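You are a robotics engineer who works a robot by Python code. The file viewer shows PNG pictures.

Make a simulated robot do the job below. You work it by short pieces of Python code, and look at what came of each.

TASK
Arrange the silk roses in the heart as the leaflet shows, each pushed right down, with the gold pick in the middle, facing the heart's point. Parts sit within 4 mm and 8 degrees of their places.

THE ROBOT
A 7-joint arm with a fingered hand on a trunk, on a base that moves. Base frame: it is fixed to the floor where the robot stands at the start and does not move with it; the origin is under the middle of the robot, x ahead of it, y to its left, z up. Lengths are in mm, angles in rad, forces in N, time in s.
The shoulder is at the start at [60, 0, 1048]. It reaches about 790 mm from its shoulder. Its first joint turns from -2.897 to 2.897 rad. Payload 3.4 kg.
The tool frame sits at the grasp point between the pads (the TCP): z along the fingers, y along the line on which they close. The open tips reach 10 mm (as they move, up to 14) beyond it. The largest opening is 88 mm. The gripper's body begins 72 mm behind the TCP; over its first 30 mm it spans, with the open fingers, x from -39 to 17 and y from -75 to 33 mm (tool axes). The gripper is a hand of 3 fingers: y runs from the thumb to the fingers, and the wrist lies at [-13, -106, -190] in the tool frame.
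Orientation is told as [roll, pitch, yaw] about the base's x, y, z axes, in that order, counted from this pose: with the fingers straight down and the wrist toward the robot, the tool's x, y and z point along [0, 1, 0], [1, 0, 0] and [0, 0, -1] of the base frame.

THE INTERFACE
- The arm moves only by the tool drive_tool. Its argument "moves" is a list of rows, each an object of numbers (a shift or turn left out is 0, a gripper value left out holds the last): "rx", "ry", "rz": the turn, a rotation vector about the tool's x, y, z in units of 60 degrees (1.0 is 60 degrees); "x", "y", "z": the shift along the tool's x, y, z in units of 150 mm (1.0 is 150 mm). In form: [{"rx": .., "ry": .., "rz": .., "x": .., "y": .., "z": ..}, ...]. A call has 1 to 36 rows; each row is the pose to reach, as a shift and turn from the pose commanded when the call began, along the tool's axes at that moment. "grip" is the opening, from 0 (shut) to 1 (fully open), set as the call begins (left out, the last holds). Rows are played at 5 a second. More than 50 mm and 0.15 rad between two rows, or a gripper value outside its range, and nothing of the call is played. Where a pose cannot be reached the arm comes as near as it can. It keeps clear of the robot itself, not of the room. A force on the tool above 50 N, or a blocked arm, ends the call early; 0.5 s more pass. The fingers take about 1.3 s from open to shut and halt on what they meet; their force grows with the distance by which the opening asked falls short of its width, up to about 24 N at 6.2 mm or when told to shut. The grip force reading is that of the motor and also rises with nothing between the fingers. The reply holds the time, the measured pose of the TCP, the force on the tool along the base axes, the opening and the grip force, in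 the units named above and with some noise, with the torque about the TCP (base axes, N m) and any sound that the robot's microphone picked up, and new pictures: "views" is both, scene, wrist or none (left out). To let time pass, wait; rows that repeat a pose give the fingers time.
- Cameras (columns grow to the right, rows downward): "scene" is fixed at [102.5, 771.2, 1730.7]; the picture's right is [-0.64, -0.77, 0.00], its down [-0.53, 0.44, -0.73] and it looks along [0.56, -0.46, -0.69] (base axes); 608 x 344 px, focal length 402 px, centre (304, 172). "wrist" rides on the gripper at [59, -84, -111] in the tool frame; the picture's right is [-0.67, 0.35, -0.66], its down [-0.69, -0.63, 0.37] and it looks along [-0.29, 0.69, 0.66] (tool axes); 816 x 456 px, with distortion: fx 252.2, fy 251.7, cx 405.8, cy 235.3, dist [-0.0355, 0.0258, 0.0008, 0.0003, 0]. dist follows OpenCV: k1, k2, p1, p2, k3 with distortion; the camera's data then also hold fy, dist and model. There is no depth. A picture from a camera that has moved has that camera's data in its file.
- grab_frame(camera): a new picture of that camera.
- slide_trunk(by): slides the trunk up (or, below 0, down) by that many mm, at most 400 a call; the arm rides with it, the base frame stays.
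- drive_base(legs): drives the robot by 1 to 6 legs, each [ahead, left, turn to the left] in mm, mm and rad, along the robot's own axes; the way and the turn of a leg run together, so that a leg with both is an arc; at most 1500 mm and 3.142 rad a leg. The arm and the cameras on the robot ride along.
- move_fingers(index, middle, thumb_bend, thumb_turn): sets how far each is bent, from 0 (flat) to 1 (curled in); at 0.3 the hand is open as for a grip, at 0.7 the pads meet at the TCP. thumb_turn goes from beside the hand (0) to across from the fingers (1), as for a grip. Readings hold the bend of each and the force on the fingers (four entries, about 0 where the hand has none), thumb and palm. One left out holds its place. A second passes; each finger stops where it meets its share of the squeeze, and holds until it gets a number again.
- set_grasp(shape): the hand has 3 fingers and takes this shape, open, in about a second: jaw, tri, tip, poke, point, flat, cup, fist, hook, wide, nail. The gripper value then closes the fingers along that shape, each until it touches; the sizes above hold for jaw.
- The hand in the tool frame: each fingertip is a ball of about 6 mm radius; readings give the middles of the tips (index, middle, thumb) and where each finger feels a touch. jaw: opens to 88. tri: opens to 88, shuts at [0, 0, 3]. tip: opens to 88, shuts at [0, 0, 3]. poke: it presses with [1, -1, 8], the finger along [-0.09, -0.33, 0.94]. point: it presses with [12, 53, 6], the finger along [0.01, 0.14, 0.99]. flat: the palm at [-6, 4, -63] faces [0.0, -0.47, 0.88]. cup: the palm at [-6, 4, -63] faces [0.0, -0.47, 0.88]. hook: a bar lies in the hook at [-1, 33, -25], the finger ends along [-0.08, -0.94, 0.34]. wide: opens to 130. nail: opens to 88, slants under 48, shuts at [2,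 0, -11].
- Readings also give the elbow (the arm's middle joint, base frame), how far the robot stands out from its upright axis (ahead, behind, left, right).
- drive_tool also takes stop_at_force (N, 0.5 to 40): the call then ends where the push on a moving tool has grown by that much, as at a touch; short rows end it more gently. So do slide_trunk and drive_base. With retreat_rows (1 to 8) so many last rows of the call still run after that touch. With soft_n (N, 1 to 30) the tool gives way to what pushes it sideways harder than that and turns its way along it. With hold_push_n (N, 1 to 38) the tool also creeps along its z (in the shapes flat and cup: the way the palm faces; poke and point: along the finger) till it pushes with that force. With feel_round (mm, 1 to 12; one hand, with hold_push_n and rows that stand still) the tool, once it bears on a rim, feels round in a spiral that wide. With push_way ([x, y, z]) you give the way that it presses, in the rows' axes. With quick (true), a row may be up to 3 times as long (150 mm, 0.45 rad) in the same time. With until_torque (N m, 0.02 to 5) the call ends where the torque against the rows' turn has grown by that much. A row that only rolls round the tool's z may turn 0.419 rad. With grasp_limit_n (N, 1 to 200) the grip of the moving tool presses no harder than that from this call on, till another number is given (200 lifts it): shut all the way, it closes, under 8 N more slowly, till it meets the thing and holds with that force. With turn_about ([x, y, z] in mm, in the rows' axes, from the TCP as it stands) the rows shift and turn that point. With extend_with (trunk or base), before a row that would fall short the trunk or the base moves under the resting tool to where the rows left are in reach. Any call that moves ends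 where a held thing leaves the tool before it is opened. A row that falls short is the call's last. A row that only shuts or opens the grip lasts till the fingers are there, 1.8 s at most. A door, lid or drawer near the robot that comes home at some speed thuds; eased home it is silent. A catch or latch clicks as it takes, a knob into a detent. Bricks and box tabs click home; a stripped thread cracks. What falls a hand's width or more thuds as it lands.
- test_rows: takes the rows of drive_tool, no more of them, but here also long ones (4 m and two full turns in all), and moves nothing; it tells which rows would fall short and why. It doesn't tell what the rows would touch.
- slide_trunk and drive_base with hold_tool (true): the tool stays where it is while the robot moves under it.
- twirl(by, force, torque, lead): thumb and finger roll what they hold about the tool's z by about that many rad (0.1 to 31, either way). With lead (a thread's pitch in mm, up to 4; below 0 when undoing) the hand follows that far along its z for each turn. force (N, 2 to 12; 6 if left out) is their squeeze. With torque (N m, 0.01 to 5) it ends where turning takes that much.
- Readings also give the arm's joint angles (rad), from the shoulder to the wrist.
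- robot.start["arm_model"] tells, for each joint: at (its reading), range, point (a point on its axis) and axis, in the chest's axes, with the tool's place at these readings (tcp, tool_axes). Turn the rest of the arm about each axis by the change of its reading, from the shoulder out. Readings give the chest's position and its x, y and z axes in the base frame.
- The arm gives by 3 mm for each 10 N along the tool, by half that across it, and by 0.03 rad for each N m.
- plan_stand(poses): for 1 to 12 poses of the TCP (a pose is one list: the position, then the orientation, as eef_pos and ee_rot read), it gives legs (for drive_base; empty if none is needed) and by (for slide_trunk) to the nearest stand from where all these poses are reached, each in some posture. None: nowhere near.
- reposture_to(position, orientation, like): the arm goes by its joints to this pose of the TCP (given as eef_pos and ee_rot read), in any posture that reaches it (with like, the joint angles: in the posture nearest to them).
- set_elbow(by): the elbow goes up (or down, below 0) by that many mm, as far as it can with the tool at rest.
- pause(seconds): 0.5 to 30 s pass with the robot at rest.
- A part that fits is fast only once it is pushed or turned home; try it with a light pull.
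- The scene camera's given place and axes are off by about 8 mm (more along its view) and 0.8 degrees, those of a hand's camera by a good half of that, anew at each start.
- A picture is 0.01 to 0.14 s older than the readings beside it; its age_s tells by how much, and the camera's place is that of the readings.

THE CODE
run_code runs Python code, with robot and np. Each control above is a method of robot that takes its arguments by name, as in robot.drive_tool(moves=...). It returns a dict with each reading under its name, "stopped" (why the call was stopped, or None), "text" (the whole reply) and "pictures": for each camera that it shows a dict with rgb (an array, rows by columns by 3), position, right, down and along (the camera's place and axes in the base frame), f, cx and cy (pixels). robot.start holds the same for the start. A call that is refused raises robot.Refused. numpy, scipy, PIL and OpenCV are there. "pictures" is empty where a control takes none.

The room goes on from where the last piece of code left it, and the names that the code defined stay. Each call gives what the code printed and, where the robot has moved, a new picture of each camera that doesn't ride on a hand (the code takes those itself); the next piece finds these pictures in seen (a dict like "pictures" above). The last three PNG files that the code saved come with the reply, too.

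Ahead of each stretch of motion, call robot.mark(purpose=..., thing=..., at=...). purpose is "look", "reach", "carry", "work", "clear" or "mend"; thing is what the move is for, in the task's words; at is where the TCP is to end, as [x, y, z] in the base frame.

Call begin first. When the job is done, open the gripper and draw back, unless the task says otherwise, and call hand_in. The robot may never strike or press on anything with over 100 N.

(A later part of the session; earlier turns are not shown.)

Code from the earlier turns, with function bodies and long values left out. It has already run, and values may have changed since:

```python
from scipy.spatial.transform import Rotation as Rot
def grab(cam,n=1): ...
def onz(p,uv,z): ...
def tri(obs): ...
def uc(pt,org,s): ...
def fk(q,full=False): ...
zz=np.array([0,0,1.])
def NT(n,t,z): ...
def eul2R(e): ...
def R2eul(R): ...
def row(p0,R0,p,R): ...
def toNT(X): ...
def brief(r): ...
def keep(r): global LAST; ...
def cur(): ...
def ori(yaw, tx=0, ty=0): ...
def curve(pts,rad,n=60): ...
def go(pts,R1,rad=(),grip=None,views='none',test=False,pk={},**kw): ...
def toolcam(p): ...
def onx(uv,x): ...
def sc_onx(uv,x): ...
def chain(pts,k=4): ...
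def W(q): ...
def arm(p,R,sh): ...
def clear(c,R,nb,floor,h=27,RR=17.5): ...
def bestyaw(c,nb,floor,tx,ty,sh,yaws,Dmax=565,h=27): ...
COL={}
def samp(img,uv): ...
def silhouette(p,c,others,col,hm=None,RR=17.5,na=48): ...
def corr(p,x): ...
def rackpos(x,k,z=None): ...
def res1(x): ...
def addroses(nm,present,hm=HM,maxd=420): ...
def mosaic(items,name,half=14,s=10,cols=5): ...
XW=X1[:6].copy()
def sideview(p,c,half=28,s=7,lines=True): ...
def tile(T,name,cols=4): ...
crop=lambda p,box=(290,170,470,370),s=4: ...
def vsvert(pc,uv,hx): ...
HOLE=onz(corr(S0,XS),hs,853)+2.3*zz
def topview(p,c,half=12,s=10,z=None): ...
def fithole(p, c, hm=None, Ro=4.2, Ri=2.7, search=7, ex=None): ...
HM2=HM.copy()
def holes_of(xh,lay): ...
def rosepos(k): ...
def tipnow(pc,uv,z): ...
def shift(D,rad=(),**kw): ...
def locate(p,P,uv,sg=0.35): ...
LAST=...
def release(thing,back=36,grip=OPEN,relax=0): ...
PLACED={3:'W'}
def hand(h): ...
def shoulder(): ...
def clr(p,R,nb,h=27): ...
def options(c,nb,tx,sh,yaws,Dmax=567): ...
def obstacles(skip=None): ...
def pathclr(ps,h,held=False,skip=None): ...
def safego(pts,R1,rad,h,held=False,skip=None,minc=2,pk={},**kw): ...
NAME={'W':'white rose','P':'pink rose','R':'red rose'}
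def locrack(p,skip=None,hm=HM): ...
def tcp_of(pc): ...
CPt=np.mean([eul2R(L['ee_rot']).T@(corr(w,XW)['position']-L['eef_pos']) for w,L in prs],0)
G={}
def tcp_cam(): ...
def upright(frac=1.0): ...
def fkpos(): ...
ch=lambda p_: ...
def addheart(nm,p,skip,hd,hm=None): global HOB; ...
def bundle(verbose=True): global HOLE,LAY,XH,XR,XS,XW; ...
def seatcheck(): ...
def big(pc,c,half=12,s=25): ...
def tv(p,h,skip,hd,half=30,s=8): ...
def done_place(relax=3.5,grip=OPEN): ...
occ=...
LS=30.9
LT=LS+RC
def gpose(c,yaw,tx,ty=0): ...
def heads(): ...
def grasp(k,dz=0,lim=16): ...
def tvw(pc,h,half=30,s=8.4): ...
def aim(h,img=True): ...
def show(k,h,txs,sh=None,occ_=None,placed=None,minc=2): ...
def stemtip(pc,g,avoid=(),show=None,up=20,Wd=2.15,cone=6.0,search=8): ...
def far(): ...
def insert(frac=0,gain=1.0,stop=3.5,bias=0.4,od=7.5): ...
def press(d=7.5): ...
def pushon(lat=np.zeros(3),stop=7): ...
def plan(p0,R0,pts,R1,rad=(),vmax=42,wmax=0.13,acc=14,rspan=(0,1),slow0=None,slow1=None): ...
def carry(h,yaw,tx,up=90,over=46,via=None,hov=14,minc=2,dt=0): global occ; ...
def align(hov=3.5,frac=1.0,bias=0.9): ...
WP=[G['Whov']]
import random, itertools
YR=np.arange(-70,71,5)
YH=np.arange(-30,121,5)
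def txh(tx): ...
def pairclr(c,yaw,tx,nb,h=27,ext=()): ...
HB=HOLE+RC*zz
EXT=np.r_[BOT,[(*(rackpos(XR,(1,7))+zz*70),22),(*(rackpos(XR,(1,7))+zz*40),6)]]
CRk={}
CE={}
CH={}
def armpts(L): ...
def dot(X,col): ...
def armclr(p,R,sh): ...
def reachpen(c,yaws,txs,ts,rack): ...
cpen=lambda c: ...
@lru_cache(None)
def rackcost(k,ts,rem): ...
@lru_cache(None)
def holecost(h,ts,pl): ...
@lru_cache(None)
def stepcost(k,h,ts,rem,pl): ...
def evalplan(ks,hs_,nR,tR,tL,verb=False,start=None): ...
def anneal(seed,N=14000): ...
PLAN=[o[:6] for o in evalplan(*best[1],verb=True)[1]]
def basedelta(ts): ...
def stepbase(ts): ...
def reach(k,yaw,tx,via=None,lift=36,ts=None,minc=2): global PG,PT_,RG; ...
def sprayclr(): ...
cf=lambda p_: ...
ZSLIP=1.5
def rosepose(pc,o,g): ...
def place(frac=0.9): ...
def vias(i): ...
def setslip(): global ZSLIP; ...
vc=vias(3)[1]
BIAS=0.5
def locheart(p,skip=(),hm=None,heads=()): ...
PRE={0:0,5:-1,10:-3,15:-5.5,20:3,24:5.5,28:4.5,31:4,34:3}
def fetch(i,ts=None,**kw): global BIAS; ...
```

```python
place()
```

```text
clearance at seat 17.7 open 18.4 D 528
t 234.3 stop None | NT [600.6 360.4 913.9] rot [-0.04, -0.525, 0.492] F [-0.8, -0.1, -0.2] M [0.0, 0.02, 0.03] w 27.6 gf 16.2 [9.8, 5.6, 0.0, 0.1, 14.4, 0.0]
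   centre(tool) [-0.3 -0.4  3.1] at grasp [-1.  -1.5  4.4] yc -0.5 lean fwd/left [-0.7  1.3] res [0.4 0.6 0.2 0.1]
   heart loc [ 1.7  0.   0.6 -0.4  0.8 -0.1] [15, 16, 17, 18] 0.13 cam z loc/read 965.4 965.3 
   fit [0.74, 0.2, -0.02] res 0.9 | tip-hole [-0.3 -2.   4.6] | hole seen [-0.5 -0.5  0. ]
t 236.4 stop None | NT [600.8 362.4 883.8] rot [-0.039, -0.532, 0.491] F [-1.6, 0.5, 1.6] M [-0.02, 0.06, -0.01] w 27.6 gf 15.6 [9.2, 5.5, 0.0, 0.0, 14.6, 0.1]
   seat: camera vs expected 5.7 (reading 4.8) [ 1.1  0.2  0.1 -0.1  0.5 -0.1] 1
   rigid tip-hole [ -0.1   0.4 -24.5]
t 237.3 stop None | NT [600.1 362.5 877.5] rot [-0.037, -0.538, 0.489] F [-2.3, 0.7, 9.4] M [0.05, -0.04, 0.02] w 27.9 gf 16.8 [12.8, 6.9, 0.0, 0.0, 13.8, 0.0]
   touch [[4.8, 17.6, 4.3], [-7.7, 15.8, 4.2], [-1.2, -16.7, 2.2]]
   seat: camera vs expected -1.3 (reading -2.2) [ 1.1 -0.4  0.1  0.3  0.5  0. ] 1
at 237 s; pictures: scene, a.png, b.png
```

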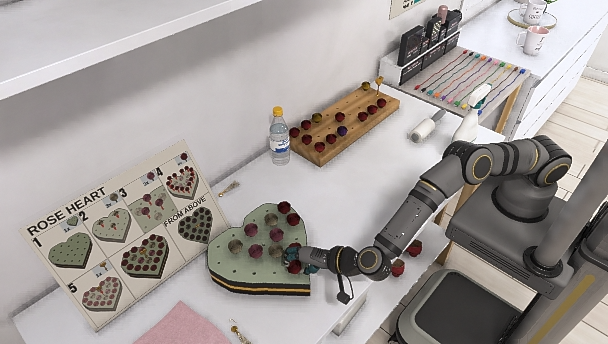

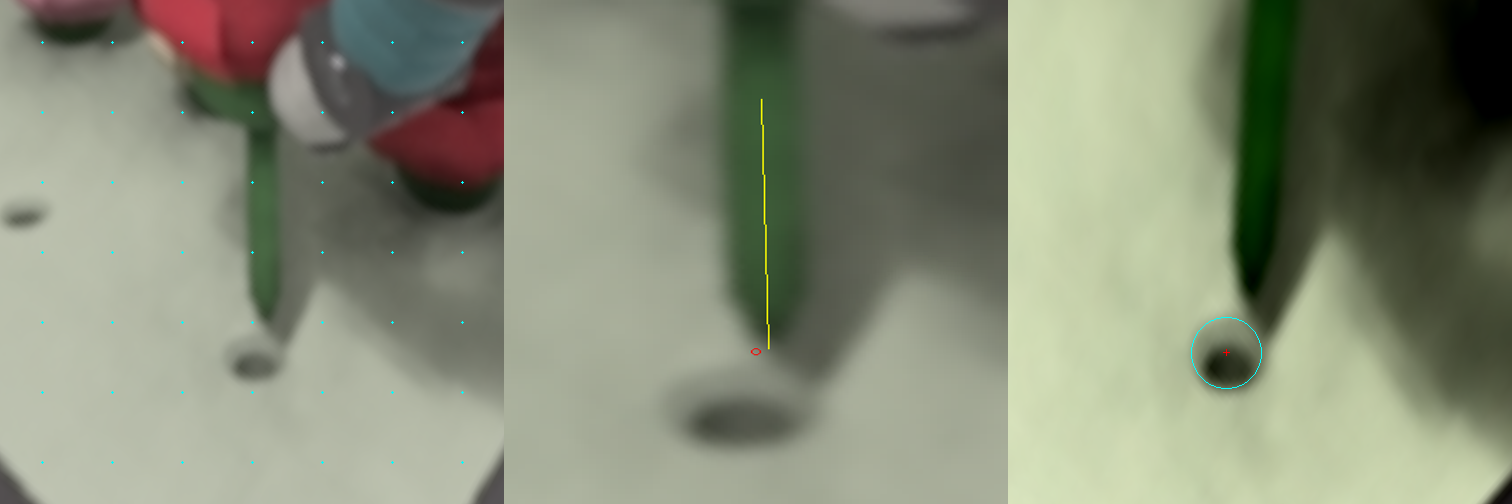

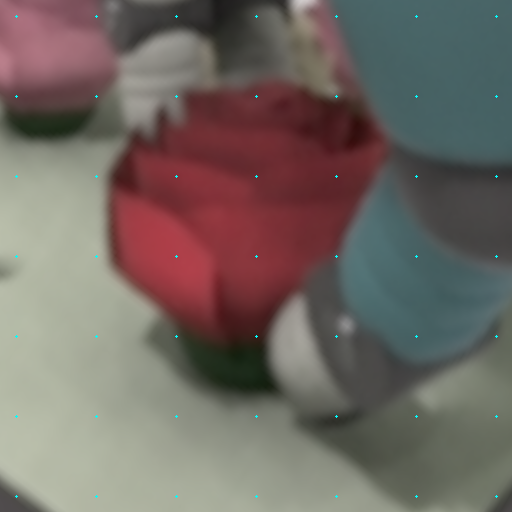

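```python
done_place(relax=4.5,grip=0.43)
show(None,8,(9,15))
fetch(5); WP.append(G['Whov']); WP.append(G['W'])
```

```text
t 239.0 stop None | NT [583.8 357.  907.4] rot [-0.04, -0.532, 0.491] F [-1.0, -0.5, -0.4] M [0.02, 0.0, -0.02] w 38.1 gf 0.1 [0.0, 0.1, 0.0, 0.0, 0.0, 0.0]
   after [-0.1  0.9  0.2 -1.1  0.3 -0.1] 3 0.14
tx 9 hole 8 [(0, 3.1, 551, 0.97), (10, 5.3, 533, 0.77), (90, 5.4, 546, 0.78)]
tx 15 hole 8 [(0, 4.0, 543, 0.95), (10, 6.2, 522, 0.75), (20, 3.1, 505, 0.56), (50, 2.2, 484, 0.03), (80, 2.9, 515, 0.55), (90, 6.2, 535, 0.74), (100, 4.0, 558, 0.96)]
rows 23 clear ((19.0, 23.0), 81, 517)
t 244.7 stop None | NT [ 872.2 -400.6  888.8] rot [0.004, -0.256, -0.57] F [2.1, 0.5, 0.1] M [-0.01, -0.01, 0.04] w 40.9 gf 0.0 [0.0, 0.1, 0.0, 0.0, 0.0, 0.0]
   q [0.23, 0.8, 0.03, 1.41, 1.77, -0.4, -1.48]
   loc [-1.2 -1.  -0.   0.1  0.5  3.7] 1.53 19 tcp err cam [ 0.1  1.3 -5.3] read [-1.3  0.9 -4.5] fk [-0.5 -0.2 -6.4] rot [ 4.5  5.6 -2. ] elbow [ 485.3 -259.4 1200.6] spray 77
t 245.8 stop None | NT [ 879.7 -407.1  861.9] rot [0.003, -0.257, -0.568] F [0.0, 0.4, 0.3] M [0.0, 0.01, -0.02] w 40.9 gf 0.0 [0.0, 0.1, 0.1, 0.0, 0.2, 0.0]
t 247.2 stop None | NT [ 879.2 -406.8  861.8] rot [0.003, -0.255, -0.568] F [-1.6, 0.7, 0.6] M [0.06, 0.03, 0.01] w 29.9 gf 12.3 [6.6, 3.1, 0.0, 0.0, 12.0, 0.0]
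   tips [[5.7, 20.5, 3.4], [-9.7, 19.8, 3.0], [0.2, -23.2, 1.5]]
   loc [-0.6 -1.1 -0.5  0.3  6.1  1.5] 1.8 15 c0 [-1.1 -0.4  4.3] cam z loc/read 946.8 946.5 947.8 947.9
rows 26 clear ((22.5, 0.0), 67, 540)
t 253.5 stop None | NT [681.7 286.1 922.4] rot [0.002, -0.163, 0.293] F [0.3, -0.7, -0.2] M [0.02, 0.05, -0.01] w 28.8 gf 16.0 [10.1, 6.0, 0.1, 0.1, 14.9, 0.0]
   q [-0.78, 1.04, 0.56, 0.93, 1.79, -1.01, -1.7]
   centre(tool) [-0.6 -0.4  2.9] at grasp [-1.1 -0.4  4.3] yc -0.5 lean fwd/left [-1.3  0.2] res [0.2 0.4 0.1 0. ]
   heart loc [ 0.1 -0.3 -0.2  0.3 -0.  -1. ] [2, 5, 8, 15, 16, 17, 18] 0.15 cam z loc/read 1017.9 1018.2 
   fit [-2.48, 4.33, -0.01] res 0.8 | tip-hole [ 9.1  1.6 12.6] | hole seen [-0.3  0.1  0. ]
at 253 s; pictures: scene, b.png, a.png
```

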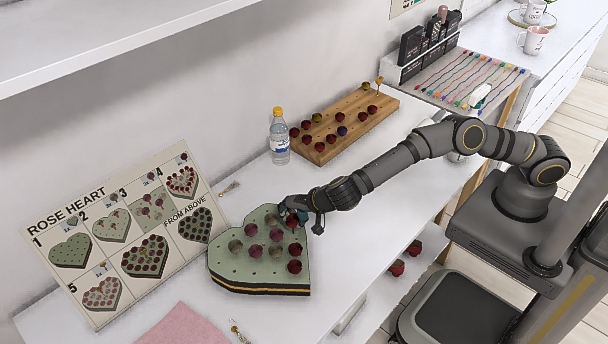

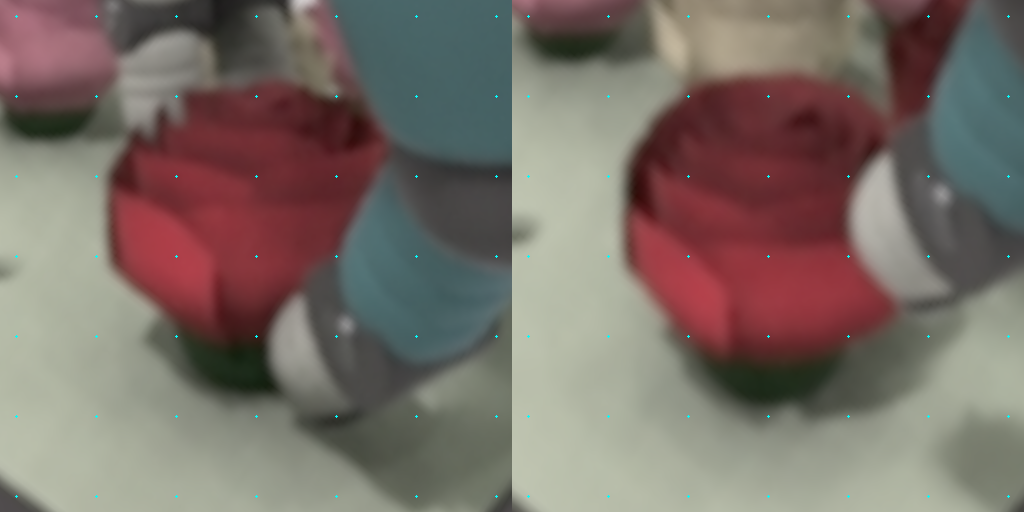

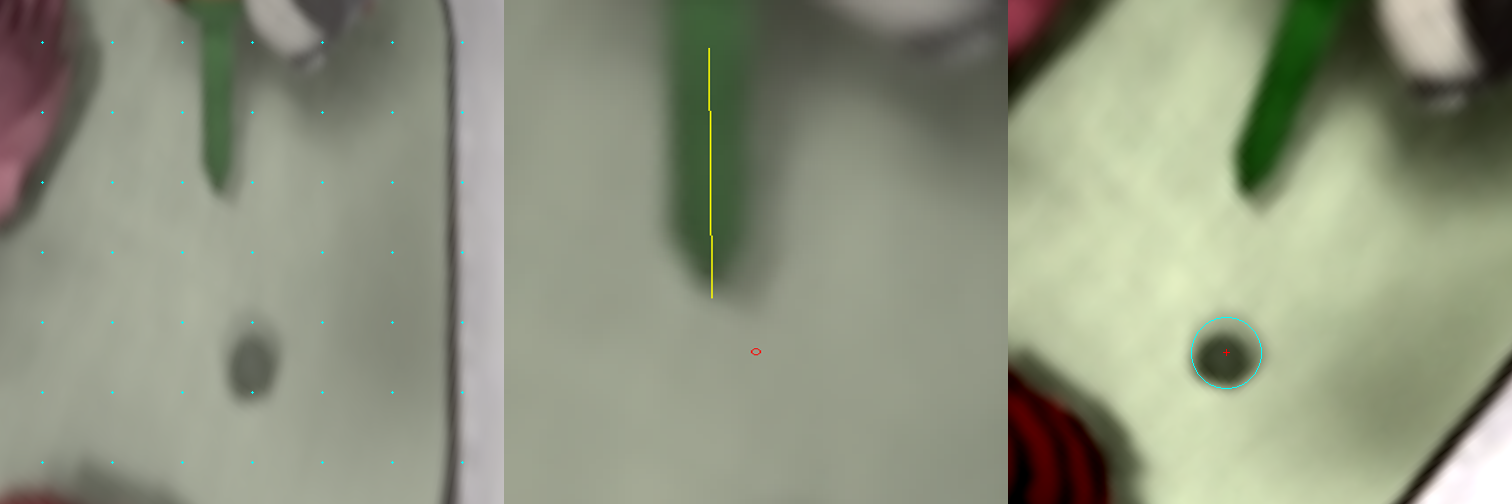

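```python
RCMD=eul2R(LAST['ee_rot'])
_drive=robot.drive_tool
class RB:
    def __init__(s,r): s._r=r
    def __getattr__(s,k): return getattr(s._r,k)
    def drive_tool(s,moves,**kw):
        global RCMD
        r=s._r.drive_tool(moves=moves,**kw); m=moves[-1]; Rm=eul2R(r['ee_rot'])
        if r['stopped'] is None:
            Rn=RCMD@Rot.from_rotvec(np.array([m.get('rx',0),m.get('ry',0),m.get('rz',0)])*np.pi/3).as_matrix()
            e=Rot.from_matrix(Rn.T@Rm).as_rotvec(); g=0.2 if np.linalg.norm(r['contact_force'])<3 else 0.0
            RCMD=Rn@Rot.from_rotvec(e*g).as_matrix() if np.linalg.norm(e)<0.03 else Rm
        else: RCMD=Rm
        return r
robot0=robot; robot=RB(robot0)
def cur(): return np.array(LAST['eef_pos'],float),RCMD.copy()
def tcp_cam(): return np.array(LAST['eef_pos'],float)+eul2R(LAST['ee_rot'])@CPt
place()
```

```text
clearance at seat 8.3 open 6.4 D 532
t 254.8 stop None | NT [671.6 285.9 913.4] rot [-0.012, -0.183, 0.296] F [0.8, 0.5, -0.2] M [0.02, -0.02, 0.0] w 28.8 gf 16.1 [10.1, 6.2, 0.1, 0.0, 14.8, 0.1]
   centre(tool) [-0.6 -0.3  2.9] at grasp [-1.1 -0.4  4.3] yc -0.4 lean fwd/left [0.1 0.2] res [0.2 0.3 0.1 0. ]
   heart loc [ 0.5 -0.9  0.5  0.8 -0.3 -0.7] [5, 8, 15, 16, 17, 18] 0.14 cam z loc/read 1006.5 1006.3 
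   fit [-0.11, 0.34, -0.01] res 0.7 | tip-hole [ 0.7 -0.9  4.1] | hole seen [-0.1  0.1  0. ]
t 256.8 stop None | NT [671.3 284.6 885. ] rot [-0.002, -0.185, 0.295] F [0.3, 0.6, 0.2] M [0.01, -0.01, -0.01] w 27.3 gf 15.9 [9.8, 6.7, 0.0, 0.1, 14.5, 0.1]
   seat: camera vs expected 7.3 (reading 6.6) [ 1.2 -0.7 -1.1 -0.1  0.   0.7] 5
   rigid tip-hole [ -0.6  -0.5 -23.7]
t 258.1 stop None | NT [670.2 285.7 876.3] rot [-0.001, -0.188, 0.292] F [-2.1, -2.1, 10.4] M [0.0, -0.04, -0.01] w 27.9 gf 16.0 [9.5, 6.9, 0.0, 0.0, 16.8, 0.1]
   touch [[4.3, 17.8, 2.7], [-6.9, 17.9, 2.8], [-1.0, -17.5, 2.5]]
   seat: camera vs expected -1.6 (reading -2.3) [ 1.9 -1.3  0.9  0.4  0.4  0.2] 4
at 258 s; pictures: scene, a.png, b.png
```

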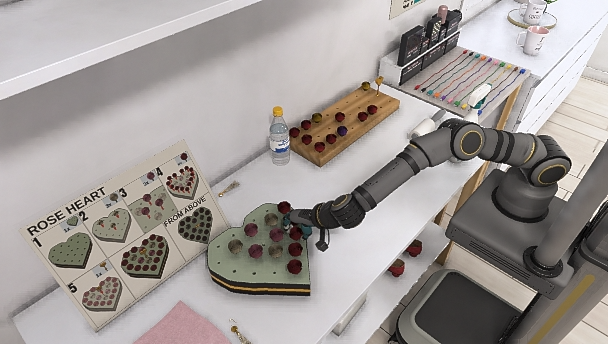

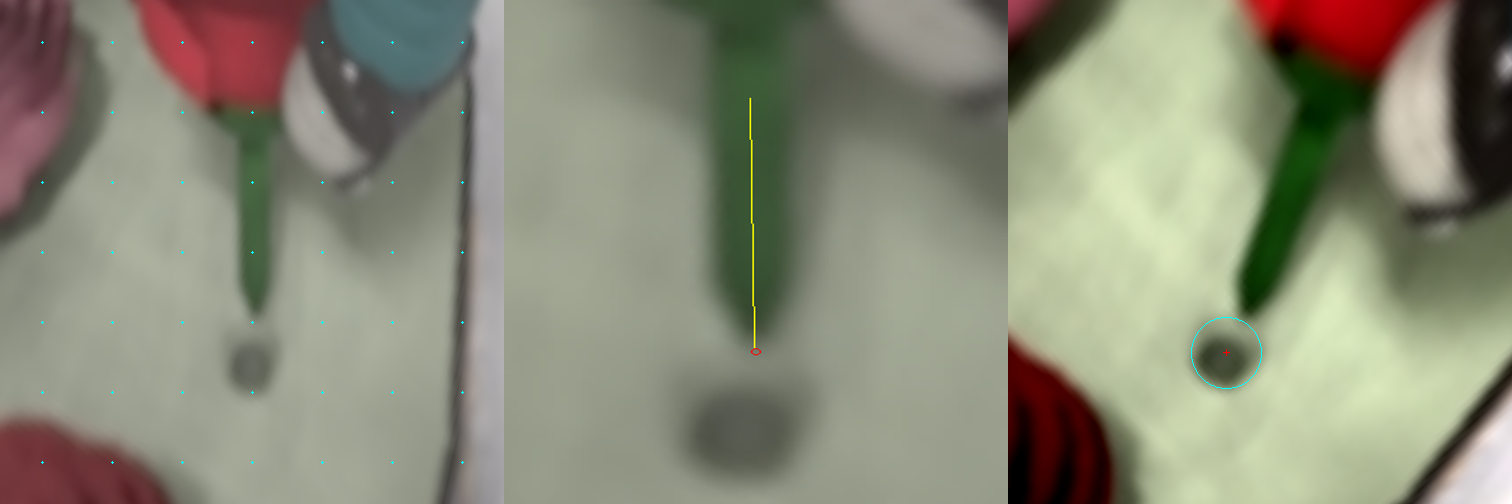

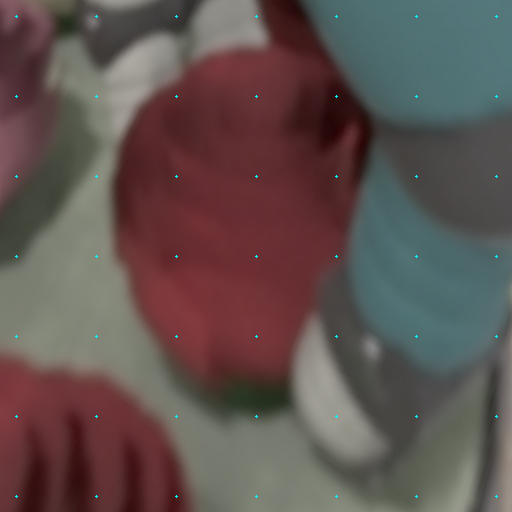

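```python
done_place(relax=4,grip=0.43)
TX=[5,10,15,20,24,28,31]; TXP=np.array([0.2,0,0,0.4,0.5,0.9,1.3]); PRE[15]=-4.8
def txh(tx): return tx+PRE[tx]
KEYS=sorted(occ); KI={k:i for i,k in enumerate(KEYS)}; NB=np.array([rosepos(j) for j in KEYS]); REDS=[k for k in KEYS if COL[k]=='R']; RH=[h for h in range(20) if h not in PLACED and h!=11]
print(REDS,RH)
for k in REDS:
    o=[[pairclr(rosepos(k),y,tx,NB,27,EXT) for y in YR] for tx in TX]
    CRk[k]=np.array([[a for a,e in r_] for r_ in o]); CE[k]=np.array([[e-6 for a,e in r_] for r_ in o])
for h in RH: CH[h]=np.array([[pairclr(HB[h],y,txh(tx),HB,25.5)[0]-(3 if tx>=28 else 0) for y in YH] for tx in TX])
STS=[-80,-60,-40,-20,0,20,40]
PRk={(k,ts):reachpen(rosepos(k),YR,TX,ts,True) for k in REDS for ts in STS}
PH={(h,ts):reachpen(HB[h],YH,[txh(t) for t in TX],ts,False) for h in RH for ts in STS}
rackcost.cache_clear(); holecost.cache_clear(); stepcost.cache_clear()
def evalplan(ks,hs_,ts,verb=False):
    rem=frozenset(KEYS); pl=frozenset(PLACED); tot=0; out=[]
    for k,h in zip(ks,hs_):
        s=stepcost(k,h,ts,rem,pl); tot+=s[0]; out.append((k,h,ts)+s[1:]+(round(s[0],1),)); rem=rem-{k}; pl=pl|{h}
    return (tot,out) if verb else tot
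def anneal(seed,ts,N=5000):
    rnd=random.Random(seed); st=[list(REDS),list(RH),ts]; c=evalplan(*st); best=(c,st); n_=len(RH)
    for it in range(N):
        T=3*(0.03/3)**(it/N); ks,hs_=list(st[0]),list(st[1]); u=rnd.random(); i,j=rnd.sample(range(n_),2)
        if u<.35: ks[i],ks[j]=ks[j],ks[i]
        elif u<.7: hs_[i],hs_[j]=hs_[j],hs_[i]
        else: ks.insert(j,ks.pop(i)); hs_.insert(j,hs_.pop(i))
        n=[ks,hs_,ts]; c2=evalplan(*n)
        if c2<c or rnd.random()<np.exp((c-c2)/T): st,c=n,c2
        if c<best[0]: best=(c,st)
    return best
B=[anneal(0,ts) for ts in STS]; print([round(b[0],1) for b in B])
best=min(B,key=lambda b:b[0])
for o in evalplan(*best[1],verb=True)[1]: print(o)
```

```text
t 259.8 stop None | NT [663.3 283.4 910.5] rot [-0.006, -0.182, 0.293] F [-0.2, 0.3, -0.6] M [0.03, 0.01, 0.0] w 38.2 gf 0.1 [0.0, 0.1, 0.1, 0.1, 0.0, 0.1]
   after [ 0.3 -0.3  1.2  0.   0.  -0. ] 4 0.15
[(0, 0), (0, 1), (0, 4), (0, 5), (1, 0), (1, 3), (2, 0), (2, 1)] [0, 2, 5, 9, 15, 16, 17, 18]
[17.8, 7.4, 3.9, 2.8, 2.3, 2.9, 3.6]
((0, 5), 2, 0, 15, -45, -10, 17.9, 8.1, 0.0)
((1, 0), 18, 0, 10, -35, 0, 12.8, 7.4, 0.0)
((2, 0), 9, 0, 24, -15, 60, 17.1, 4.5, 1.3)
((0, 4), 17, 0, 10, -50, 0, 62.3, 7.6, 0.0)
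((2, 1), 15, 0, 28, -20, 10, 26.9, 9.9, 1.0)
((0, 0), 0, 0, 10, -50, 0, 12.0, 7.1, 0.0)
((0, 1), 16, 0, 15, 20, 70, 33.0, 6.4, 0.0)
((1, 3), 5, 0, 15, -30, 15, 25.9, 5.6, 0.0)
at 260 s; pictures: scene, b.png
```

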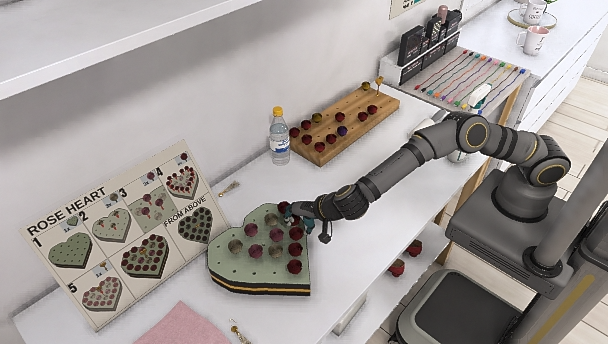

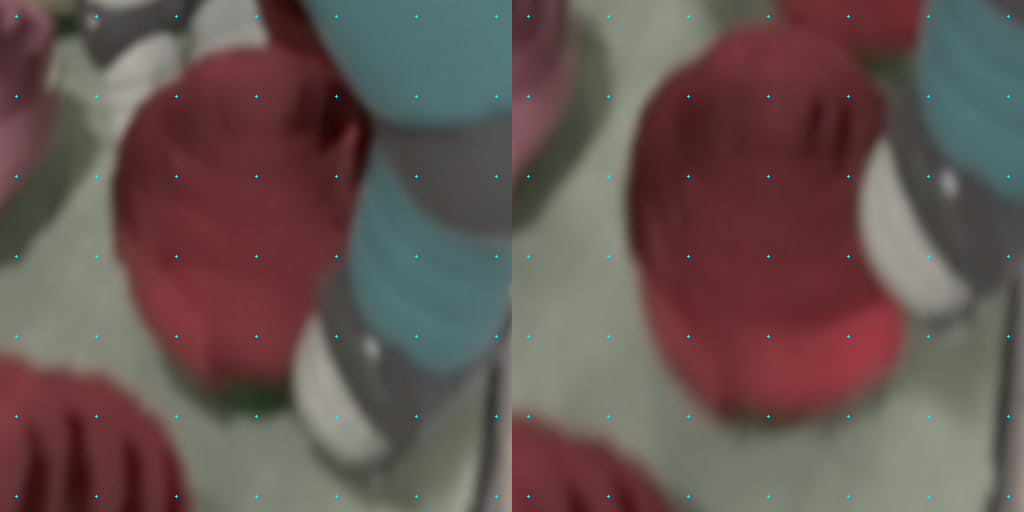

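```python
PLAN=[o[:6] for o in evalplan(*best[1],verb=True)[1]]
def carry(h,yaw,tx,up=90,over=46,via=None,hov=14,minc=2,ts=None):
    global occ
    k=G['k']; p,R=cur(); Rt=ori(yaw,tx); occ=occ-{k}
    c=np.array([G['c0'][0]*0.6-0.3,-0.7,G['c0'][2]-ZSLIP]); pt=HOLE[h]+(hov+LT)*zz-Rt@c
    robot.mark(purpose='carry',thing=NAME[COL[k]],at=(pt-(hov+LS)*zz).tolist())
    pts=[p+zz*up]+([via] if via is not None else []); rad=[(up-46,70)]+([120] if via is not None else [])
    if ts is not None:
        safego(pts+[pt+zz*over-basedelta(ts)],Rt,rad,22,held=True,minc=minc,pk=dict(rspan=(52,-5),slow0=(44,11)))
        stepbase(ts); safego([pt],Rt,[],22,held=True,minc=minc,pk=dict(vmax=20,acc=8))
    else:
        safego(pts+[pt+zz*over,pt],Rt,rad+[(70,over*0.7)],22,held=True,minc=minc,pk=dict(rspan=(52,-20),slow0=(44,11)))
    aim(h)
show((0,5),None,(10,)); show(None,2,(7,),sh=NT(278.5,0,1047))
reach((0,5),-35,10,via=NT(760,-30,965)); WP.append(G['Whov'])
grasp((0,5)); setslip(); BIAS=0.2
carry(2,-10,7.5,via=NT(820,-130,975),ts=0)
```

```text
tx 10 rack (0, 5) [(-70, 6.9, 544, 1.01, 111), (-60, 11.1, 523, 0.82, 112), (-50, 16.2, 506, 0.64, 107), (-40, 21.6, 492, 0.46, 98), (-30, 27.0, 483, 0.29, 86), (-20, 32.2, 479, 0.14, 74), (-10, 37.0, 481, 0.1, 62), (0, 37.9, 488, 0.25, 51), (10, 33.1, 499, 0.42, 42), (20, 28.2, 515, 0.6, 33), (30, 23.3, 534, 0.79, 22), (40, 18.7, 555, 0.99, 3)]
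tx 7 hole 2 [(-20, 3.7, 534, 0.91), (-10, 8.4, 517, 0.73), (0, 6.9, 503, 0.56), (10, 3.0, 494, 0.4), (50, 4.2, 502, 0.41), (60, 8.5, 515, 0.58), (70, 13.4, 532, 0.75), (80, 12.2, 551, 0.95)]
rows 20 clear ((18.2, 0.0), 105, 527)
t 264.9 stop None | NT [ 875.8 -343.2  893.8] rot [-0.006, -0.175, -0.488] F [-0.1, 0.2, 0.8] M [0.02, -0.01, 0.0] w 39.3 gf 0.0 [0.0, 0.0, 0.1, 0.0, 0.1, 0.0]
   q [0.26, 0.78, 0.21, 1.4, 1.9, -0.49, -1.7]
   loc [-1.6 -2.   0.5 -0.3  0.3  1.5] 0.72 24 tcp err cam [ 1.8  1.8 -1.1] read [ 0.2  0.7 -0.1] fk [ 0.2  1.8 -1. ] rot [-1.4 -4.1 -0. ] elbow [ 482.6 -264.3 1210.2] spray 96
t 266.2 stop None | NT [ 874.7 -348.5  861.6] rot [-0.006, -0.175, -0.488] F [-0.5, -0.3, 0.1] M [0.02, -0.01, 0.01] w 39.3 gf 0.1 [0.0, 0.1, 0.0, 0.0, 0.1, 0.1]
t 267.2 stop None | NT [ 874.7 -348.7  861.8] rot [-0.006, -0.175, -0.488] F [0.5, 0.1, 0.0] M [0.0, 0.01, 0.01] w 30.4 gf 11.0 [1.9, 0.8, 0.1, 0.0, 2.6, 0.0]
   tips [[5.2, 21.2, 3.1], [-9.2, 17.0, 3.0], [0.1, -23.8, 2.4]]
   loc [-1.3 -1.3  1.1 -0.8  0.6  0.9] 0.75 20 c0 [2.4 1.6 4.4] cam z loc/read 955.5 955.1 955.7 955.9
rows 19 clear ((26.8, 0.0), 41, 524)
19 rows would fall short: row 10, 11, 12, 13, 14, 15, 16, 17, 18, 19 (row 10: the arm is stretched; short by 9.0 mm and 0.0 rad; no clear posture reaches the last pose from here; it does with the base 450.0 mm ahead and 0.0 to the left; with extend_with the robot looks for a place from which the rows are in reach)
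fingertips at the last pose, as now bent (base frame): [[1149.0, 152.0, 969.0], [1136.0, 145.0, 969.0], [1116.0, 181.0, 964.0]]
Traceback (most recent call last):
  File "code98", line 18, in <module>
    carry(2,-10,7.5,via=NT(820,-130,975),ts=0)
    ~~~~~^^^^^^^^^^^^^^^^^^^^^^^^^^^^^^^^^^^^^
  File "code98", line 10, in carry
    safego(pts+[pt+zz*over-basedelta(ts)],Rt,rad,22,held=True,minc=minc,pk=dict(rspan=(52,-5),slow0=(44,11)))
    ~~~~~~^^^^^^^^^^^^^^^^^^^^^^^^^^^^^^^^^^^^^^^^^^^^^^^^^^^^^^^^^^^^^^^^^^^^^^^^^^^^^^^^^^^^^^^^^^^^^^^^^^^
  File "code42", line 25, in safego
    r=go(pts,R1,rad,pk=pk,**kw); assert isinstance(r,dict),'reach'
                                        ~~~~~~~~~~^^^^^^^^
AssertionError: reach
at 267 s; pictures: scene
```

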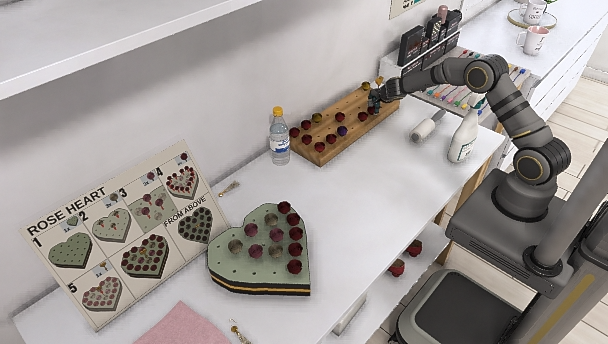

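```python
print(robot is robot0, type(robot))
def track(moves,r):
    global RCMD
    m=moves[-1]; Rm=eul2R(r['ee_rot'])
    Rn=RCMD@Rot.from_rotvec(np.array([m.get('rx',0),m.get('ry',0),m.get('rz',0)])*np.pi/3).as_matrix()
    e=Rot.from_matrix(Rn.T@Rm).as_rotvec(); g=0.2 if np.linalg.norm(r['contact_force'])<3 else 0.0
    RCMD=Rn@Rot.from_rotvec(e*g).as_matrix() if (np.linalg.norm(e)<0.025 and r['stopped'] is None) else Rm
def cur():
    Rm=eul2R(LAST['ee_rot'])
    return np.array(LAST['eef_pos'],float),(RCMD.copy() if np.linalg.norm(Rot.from_matrix(RCMD.T@Rm).as_rotvec())<0.02 else Rm)
class RB:
    def __init__(s,r): s._r=r
    def __getattr__(s,k): return getattr(s._r,k)
    def drive_tool(s,moves,**kw):
        r=s._r.drive_tool(moves=moves,**kw); track(moves,r); return r
RCMD=eul2R(LAST['ee_rot']); occ=occ|{(0,5)}
Wq=grab('wrist',4); pc=locrack(Wq,skip=(0,5),hm=HM2)[0]; cg=rosepos((0,5))
tile([sideview(G['pcpre'],cg-5*zz,36,7),sideview(pc,cg-5*zz,36,7)],'a.png')
```

```text
True <class '__main__.Robot'>
at 267 s; pictures: a.png
```

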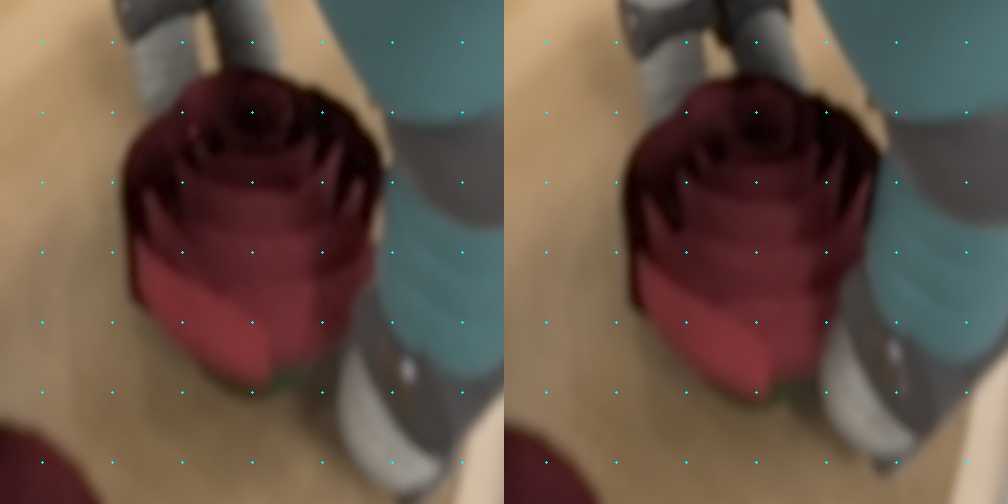

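```python
import inspect
robot=RB(robot0)
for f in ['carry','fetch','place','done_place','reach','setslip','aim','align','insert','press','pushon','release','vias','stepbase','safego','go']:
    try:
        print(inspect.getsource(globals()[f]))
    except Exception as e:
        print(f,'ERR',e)
print(PLAN,PLACED,G)
```

```text
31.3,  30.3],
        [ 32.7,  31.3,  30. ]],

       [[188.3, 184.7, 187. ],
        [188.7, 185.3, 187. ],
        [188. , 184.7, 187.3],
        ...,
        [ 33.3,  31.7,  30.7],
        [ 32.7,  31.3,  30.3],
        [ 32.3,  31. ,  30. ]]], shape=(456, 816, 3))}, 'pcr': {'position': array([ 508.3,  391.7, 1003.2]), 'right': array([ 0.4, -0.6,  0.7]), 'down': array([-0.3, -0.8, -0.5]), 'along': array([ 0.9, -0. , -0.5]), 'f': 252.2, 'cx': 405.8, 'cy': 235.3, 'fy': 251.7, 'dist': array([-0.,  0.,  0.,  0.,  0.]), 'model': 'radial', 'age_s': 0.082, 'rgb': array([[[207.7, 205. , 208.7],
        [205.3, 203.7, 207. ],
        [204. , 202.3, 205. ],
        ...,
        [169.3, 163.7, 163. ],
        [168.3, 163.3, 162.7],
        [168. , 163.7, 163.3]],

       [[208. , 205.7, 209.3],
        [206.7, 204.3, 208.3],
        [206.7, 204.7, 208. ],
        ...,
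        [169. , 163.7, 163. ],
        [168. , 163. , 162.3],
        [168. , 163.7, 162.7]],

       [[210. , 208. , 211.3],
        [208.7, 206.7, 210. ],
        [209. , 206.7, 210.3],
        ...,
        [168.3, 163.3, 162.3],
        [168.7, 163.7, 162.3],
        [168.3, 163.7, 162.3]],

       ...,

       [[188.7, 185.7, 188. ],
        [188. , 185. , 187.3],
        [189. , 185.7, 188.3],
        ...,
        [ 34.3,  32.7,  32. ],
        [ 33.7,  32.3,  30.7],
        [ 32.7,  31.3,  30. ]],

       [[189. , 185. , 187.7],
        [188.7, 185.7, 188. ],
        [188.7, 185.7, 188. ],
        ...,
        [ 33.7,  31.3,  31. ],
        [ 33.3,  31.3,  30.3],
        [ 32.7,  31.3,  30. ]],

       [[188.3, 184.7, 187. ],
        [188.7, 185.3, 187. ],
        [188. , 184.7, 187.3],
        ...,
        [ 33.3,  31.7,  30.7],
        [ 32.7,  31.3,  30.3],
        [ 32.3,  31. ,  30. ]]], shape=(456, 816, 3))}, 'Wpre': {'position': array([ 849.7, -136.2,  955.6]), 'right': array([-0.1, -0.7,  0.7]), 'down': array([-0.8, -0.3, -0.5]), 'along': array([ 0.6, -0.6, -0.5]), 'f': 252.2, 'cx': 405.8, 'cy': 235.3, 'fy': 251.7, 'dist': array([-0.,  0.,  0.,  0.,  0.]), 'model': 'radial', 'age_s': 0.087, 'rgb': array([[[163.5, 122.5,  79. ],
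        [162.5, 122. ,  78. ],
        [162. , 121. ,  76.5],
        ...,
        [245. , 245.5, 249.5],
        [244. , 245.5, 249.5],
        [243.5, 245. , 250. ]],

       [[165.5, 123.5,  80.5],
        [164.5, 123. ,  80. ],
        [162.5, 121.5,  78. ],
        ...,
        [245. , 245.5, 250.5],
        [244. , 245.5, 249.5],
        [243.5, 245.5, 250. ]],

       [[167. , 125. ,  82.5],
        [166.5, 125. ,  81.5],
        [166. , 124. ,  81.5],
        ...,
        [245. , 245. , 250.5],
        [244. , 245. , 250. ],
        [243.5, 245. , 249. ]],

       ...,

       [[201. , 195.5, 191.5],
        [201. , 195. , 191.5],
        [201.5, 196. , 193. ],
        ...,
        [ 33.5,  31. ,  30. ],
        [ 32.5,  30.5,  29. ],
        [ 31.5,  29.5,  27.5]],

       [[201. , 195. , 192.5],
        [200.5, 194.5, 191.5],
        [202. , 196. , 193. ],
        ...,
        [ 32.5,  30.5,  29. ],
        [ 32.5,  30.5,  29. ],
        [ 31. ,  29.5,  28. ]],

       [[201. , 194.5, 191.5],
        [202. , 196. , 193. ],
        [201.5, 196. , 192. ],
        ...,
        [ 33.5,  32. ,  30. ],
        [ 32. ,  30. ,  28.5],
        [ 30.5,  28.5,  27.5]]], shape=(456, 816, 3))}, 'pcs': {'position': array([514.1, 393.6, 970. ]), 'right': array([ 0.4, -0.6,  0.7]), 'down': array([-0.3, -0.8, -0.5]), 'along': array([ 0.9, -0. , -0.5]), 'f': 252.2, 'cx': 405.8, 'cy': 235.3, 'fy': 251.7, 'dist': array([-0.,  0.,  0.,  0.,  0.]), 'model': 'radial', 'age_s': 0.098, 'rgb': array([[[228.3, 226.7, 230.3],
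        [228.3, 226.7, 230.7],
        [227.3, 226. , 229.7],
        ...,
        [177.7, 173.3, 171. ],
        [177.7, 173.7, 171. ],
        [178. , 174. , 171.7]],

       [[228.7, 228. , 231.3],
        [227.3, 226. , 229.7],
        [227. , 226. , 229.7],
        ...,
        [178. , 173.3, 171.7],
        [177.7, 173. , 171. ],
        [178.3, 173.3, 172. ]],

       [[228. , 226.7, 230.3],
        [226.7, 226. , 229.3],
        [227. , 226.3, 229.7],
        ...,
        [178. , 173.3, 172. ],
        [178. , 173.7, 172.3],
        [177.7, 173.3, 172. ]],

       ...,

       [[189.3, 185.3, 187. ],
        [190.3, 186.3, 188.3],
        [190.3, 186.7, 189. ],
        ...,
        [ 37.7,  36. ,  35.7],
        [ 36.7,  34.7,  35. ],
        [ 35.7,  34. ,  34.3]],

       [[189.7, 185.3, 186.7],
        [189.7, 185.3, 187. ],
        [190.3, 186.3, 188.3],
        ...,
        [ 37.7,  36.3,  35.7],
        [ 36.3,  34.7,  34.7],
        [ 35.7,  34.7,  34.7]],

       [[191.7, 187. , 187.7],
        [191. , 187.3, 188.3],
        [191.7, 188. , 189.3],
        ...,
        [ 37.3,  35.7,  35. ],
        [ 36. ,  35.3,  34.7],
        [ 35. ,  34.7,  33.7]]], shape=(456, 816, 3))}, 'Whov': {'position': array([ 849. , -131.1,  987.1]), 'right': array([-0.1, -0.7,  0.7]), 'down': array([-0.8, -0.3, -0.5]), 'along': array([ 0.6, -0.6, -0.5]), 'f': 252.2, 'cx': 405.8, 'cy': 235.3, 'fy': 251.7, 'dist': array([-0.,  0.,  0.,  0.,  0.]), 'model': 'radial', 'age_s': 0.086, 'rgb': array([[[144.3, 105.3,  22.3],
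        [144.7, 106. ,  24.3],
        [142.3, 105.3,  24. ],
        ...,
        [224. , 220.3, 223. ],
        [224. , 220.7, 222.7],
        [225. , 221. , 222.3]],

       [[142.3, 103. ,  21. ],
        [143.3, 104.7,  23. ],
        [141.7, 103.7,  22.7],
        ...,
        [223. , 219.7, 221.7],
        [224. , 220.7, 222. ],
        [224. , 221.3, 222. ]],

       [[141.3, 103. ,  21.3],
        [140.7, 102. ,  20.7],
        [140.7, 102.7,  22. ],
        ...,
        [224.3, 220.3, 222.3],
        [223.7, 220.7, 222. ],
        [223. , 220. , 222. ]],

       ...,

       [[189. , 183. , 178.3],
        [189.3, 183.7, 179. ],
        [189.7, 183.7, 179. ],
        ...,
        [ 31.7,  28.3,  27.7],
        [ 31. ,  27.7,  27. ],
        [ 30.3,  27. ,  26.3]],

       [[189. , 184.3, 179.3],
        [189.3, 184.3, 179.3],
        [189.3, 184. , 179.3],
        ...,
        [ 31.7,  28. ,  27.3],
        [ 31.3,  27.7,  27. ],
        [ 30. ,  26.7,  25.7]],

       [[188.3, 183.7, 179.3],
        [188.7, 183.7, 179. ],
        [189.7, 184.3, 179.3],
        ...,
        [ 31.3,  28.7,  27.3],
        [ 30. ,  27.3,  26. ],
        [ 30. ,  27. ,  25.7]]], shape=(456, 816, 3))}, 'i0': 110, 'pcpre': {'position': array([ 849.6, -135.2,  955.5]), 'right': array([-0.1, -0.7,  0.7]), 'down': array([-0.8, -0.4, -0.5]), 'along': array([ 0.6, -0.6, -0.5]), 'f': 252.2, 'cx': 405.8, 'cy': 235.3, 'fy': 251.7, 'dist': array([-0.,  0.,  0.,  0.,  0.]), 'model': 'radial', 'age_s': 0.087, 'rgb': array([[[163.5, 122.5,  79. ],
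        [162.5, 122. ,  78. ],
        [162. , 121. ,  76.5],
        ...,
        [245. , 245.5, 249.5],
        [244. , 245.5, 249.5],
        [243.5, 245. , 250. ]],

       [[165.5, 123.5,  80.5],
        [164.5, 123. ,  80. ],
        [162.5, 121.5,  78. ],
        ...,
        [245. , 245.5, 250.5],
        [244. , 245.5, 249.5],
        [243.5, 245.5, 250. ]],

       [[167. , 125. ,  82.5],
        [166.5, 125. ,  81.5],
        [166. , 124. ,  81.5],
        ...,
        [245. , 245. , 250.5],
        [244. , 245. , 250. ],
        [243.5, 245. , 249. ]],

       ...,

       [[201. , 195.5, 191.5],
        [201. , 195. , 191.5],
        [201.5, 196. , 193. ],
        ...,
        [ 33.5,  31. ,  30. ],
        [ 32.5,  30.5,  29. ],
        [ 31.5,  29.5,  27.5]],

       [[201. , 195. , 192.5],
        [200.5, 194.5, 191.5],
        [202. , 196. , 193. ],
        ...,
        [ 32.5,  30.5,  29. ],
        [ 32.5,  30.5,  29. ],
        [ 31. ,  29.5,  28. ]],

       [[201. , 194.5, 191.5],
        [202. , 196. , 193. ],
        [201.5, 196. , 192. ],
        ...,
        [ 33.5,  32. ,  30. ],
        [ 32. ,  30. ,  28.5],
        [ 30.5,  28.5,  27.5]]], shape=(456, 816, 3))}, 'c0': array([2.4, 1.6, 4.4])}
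at 267 s; pictures: none, as the robot has not moved
```

```python
import inspect
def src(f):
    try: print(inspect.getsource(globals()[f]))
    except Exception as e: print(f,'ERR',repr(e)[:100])
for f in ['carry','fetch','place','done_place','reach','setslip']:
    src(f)
print(PLAN,PLACED,list(G.keys()))
```

```text
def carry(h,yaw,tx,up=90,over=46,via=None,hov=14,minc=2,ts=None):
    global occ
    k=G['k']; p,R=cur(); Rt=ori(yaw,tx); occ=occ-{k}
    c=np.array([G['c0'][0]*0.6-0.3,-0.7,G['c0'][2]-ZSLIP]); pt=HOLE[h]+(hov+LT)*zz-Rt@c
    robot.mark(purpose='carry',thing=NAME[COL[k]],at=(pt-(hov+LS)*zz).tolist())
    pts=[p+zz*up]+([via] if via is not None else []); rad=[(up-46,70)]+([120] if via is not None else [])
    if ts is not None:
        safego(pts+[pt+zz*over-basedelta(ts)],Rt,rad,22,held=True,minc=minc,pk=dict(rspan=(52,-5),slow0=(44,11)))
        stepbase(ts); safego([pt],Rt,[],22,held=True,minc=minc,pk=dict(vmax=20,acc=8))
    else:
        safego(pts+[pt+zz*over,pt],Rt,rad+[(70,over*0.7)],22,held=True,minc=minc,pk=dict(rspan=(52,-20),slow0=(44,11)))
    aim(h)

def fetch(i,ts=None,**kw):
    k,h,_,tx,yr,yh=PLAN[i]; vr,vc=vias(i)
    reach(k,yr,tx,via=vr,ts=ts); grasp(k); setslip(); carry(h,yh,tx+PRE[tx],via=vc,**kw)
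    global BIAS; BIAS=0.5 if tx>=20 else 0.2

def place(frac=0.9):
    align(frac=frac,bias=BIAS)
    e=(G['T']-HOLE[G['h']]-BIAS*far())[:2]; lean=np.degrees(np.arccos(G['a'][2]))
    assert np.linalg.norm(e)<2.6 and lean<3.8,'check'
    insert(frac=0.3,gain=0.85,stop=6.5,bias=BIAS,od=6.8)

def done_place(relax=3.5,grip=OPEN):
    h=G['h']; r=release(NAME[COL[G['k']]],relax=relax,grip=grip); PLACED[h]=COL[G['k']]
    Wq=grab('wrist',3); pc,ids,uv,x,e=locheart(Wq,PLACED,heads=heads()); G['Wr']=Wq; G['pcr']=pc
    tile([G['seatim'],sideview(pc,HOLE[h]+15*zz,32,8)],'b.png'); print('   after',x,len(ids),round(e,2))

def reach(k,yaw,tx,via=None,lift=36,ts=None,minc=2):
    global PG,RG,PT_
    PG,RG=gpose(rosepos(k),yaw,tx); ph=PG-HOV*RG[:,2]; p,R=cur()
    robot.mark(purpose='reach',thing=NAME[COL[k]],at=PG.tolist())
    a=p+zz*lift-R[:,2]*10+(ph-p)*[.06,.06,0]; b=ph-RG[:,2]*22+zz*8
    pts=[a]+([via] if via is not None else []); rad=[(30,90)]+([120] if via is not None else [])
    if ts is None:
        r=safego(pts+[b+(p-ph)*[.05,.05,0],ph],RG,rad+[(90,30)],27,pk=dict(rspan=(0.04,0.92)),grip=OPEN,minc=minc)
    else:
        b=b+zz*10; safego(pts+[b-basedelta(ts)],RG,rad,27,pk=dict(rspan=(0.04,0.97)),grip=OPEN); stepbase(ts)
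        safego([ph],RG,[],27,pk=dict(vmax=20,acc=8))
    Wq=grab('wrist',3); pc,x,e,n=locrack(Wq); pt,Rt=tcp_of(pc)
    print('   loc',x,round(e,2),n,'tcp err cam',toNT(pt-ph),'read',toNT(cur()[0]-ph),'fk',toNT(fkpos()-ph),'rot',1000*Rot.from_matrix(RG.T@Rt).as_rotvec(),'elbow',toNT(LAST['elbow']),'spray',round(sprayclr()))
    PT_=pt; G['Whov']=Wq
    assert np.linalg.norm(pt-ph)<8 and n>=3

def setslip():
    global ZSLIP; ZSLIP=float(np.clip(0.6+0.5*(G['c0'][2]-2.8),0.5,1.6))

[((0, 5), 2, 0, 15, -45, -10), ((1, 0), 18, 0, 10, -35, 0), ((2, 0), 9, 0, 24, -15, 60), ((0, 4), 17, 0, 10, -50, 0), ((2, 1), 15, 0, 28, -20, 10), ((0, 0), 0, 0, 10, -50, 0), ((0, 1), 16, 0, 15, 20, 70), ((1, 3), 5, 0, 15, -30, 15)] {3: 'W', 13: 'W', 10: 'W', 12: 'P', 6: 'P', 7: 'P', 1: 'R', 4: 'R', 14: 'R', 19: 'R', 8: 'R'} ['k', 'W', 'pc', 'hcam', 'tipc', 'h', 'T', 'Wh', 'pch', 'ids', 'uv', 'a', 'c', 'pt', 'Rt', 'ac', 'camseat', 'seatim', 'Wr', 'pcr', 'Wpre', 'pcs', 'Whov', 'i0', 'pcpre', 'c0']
at 267 s; pictures: none, as the robot has not moved
```

```python
robot=RB(robot0); setslip(); BIAS=0.2
carry(2,-10,7.5,via=NT(820,-130,975),ts=0)
```

```text
rows 19 clear ((26.2, 0.0), 92, 524)
t 271.9 stop None | NT [803.  103.1 968.6] rot [0.008, -0.135, -0.051] F [0.3, 1.2, 0.4] M [0.01, 0.01, 0.0] w 26.0 gf 16.2 [9.7, 3.3, 0.0, 0.1, 13.0, 0.0]
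   q [-0.4, 0.83, 0.51, 1.12, 1.95, -1.0, -1.73]
t 273.8 stop None | NT [802.8 319.7 971. ] rot [0.004, -0.135, -0.048] F [0.3, -0.4, -0.4] M [-0.03, -0.02, -0.01] w 25.8 gf 15.7 [9.7, 3.2, 0.0, 0.0, 13.1, 0.1]
   base [ 218.4    0.5 1047. ] 0.1288
rows 5 clear ((30.9, 5.0), 391, 522)
t 275.2 stop None | NT [804.3 318.7 923.9] rot [0.006, -0.137, -0.048] F [1.0, 0.4, -0.1] M [-0.02, -0.03, 0.01] w 26.1 gf 15.9 [10.6, 2.8, 0.0, 0.1, 13.7, 0.0]
   q [-0.41, 0.89, 0.47, 1.16, 1.88, -0.93, -1.63]
   centre(tool) [ 3.6 -0.3  3.1] at grasp [2.4 1.6 4.4] yc -1.0 lean fwd/left [1.8 0.9] res [1.7 2.4 0.9 0.1]
   heart loc [ 0.1 -0.   0.1  0.9 -0.7 -1. ] [2, 5, 9, 11] 0.32 cam z loc/read 1022.0 1022.5 
   fit [-2.63, 2.14, 0.01] res 1.1 | tip-hole [ 2.7  3.7 13.8] | hole seen [0.3 0.3 0. ]
at 275 s; pictures: scene, a.png
```

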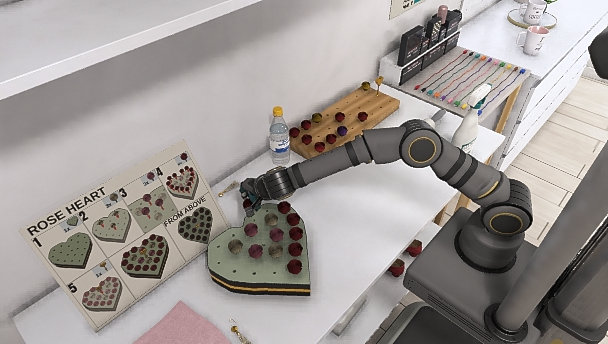

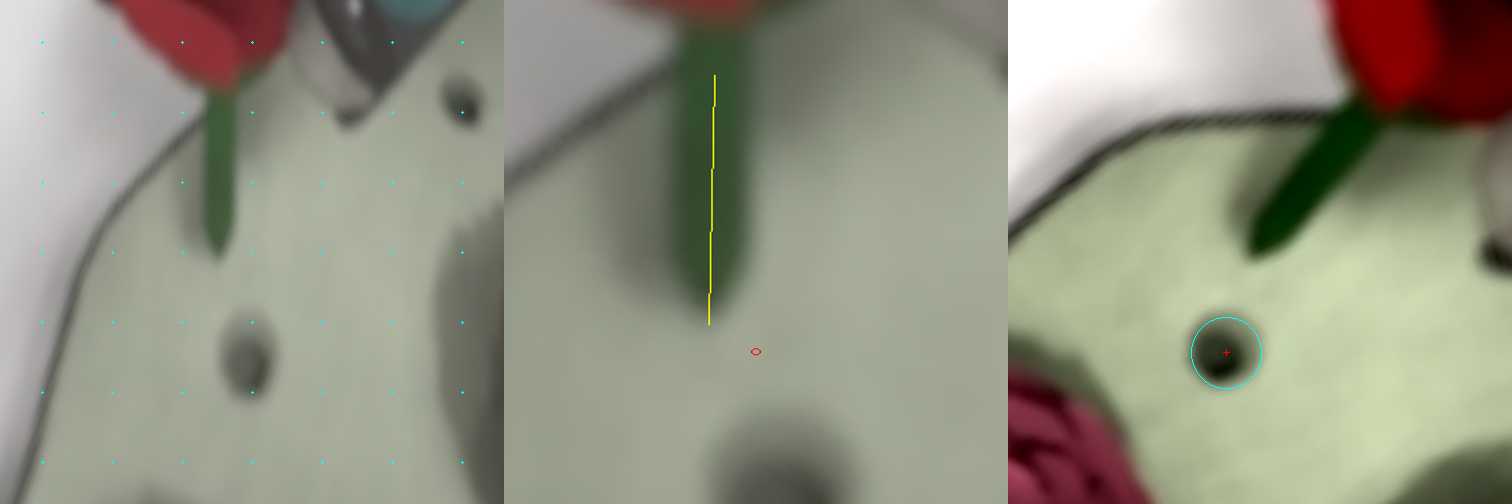

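```python
robot=RB(robot0); place()
```

```text
clearance at seat 9.6 open 8.3 D 516
t 276.6 stop None | NT [804.2 315.2 912.8] rot [-0.016, -0.112, -0.044] F [-0.6, -0.6, -0.1] M [0.0, 0.02, 0.0] w 25.7 gf 16.0 [10.9, 1.9, 0.0, 0.0, 13.1, 0.0]
   centre(tool) [ 3.7 -0.2  3. ] at grasp [2.4 1.6 4.4] yc -0.9 lean fwd/left [0.9 2.5] res [1.8 2.6 1.1 0.1]
   heart loc [ 0.7  0.  -0.8  0.4 -0.4 -0.4] [5, 9, 11] 0.22 cam z loc/read 1013.2 1012.5 
   fit [-1.87, -0.2, 0.01] res 0.7 | tip-hole [0.6 1.  3.7] | hole seen [0.4 0.2 0. ]
t 278.4 stop None | NT [803.2 315.2 884.7] rot [-0.024, -0.107, -0.044] F [-0.8, 0.6, -0.1] M [0.01, 0.02, -0.02] w 25.4 gf 16.4 [10.8, 2.2, 0.0, 0.0, 13.1, 0.0]
   seat: camera vs expected 6.4 (reading 5.8) [ 0.  -1.1 -1.6  1.7 -1.2 -0.6] 3
   rigid tip-hole [  0.7   0.2 -24.3]
t 279.3 stop None | NT [803.6 314.1 875.6] rot [-0.022, -0.108, -0.044] F [0.0, 0.7, 6.7] M [-0.01, -0.02, -0.01] w 25.4 gf 16.4 [10.2, 2.9, 0.1, 0.0, 13.4, 0.0]
   touch [[6.3, 18.4, 2.0], [-7.4, 12.0, 3.0], [1.5, -17.4, 2.9]]
   seat: camera vs expected -2.1 (reading -3.2) [ 0.   0.6 -0.2  0.9 -0.9 -2.2] 3
at 279 s; pictures: scene, a.png, b.png
```

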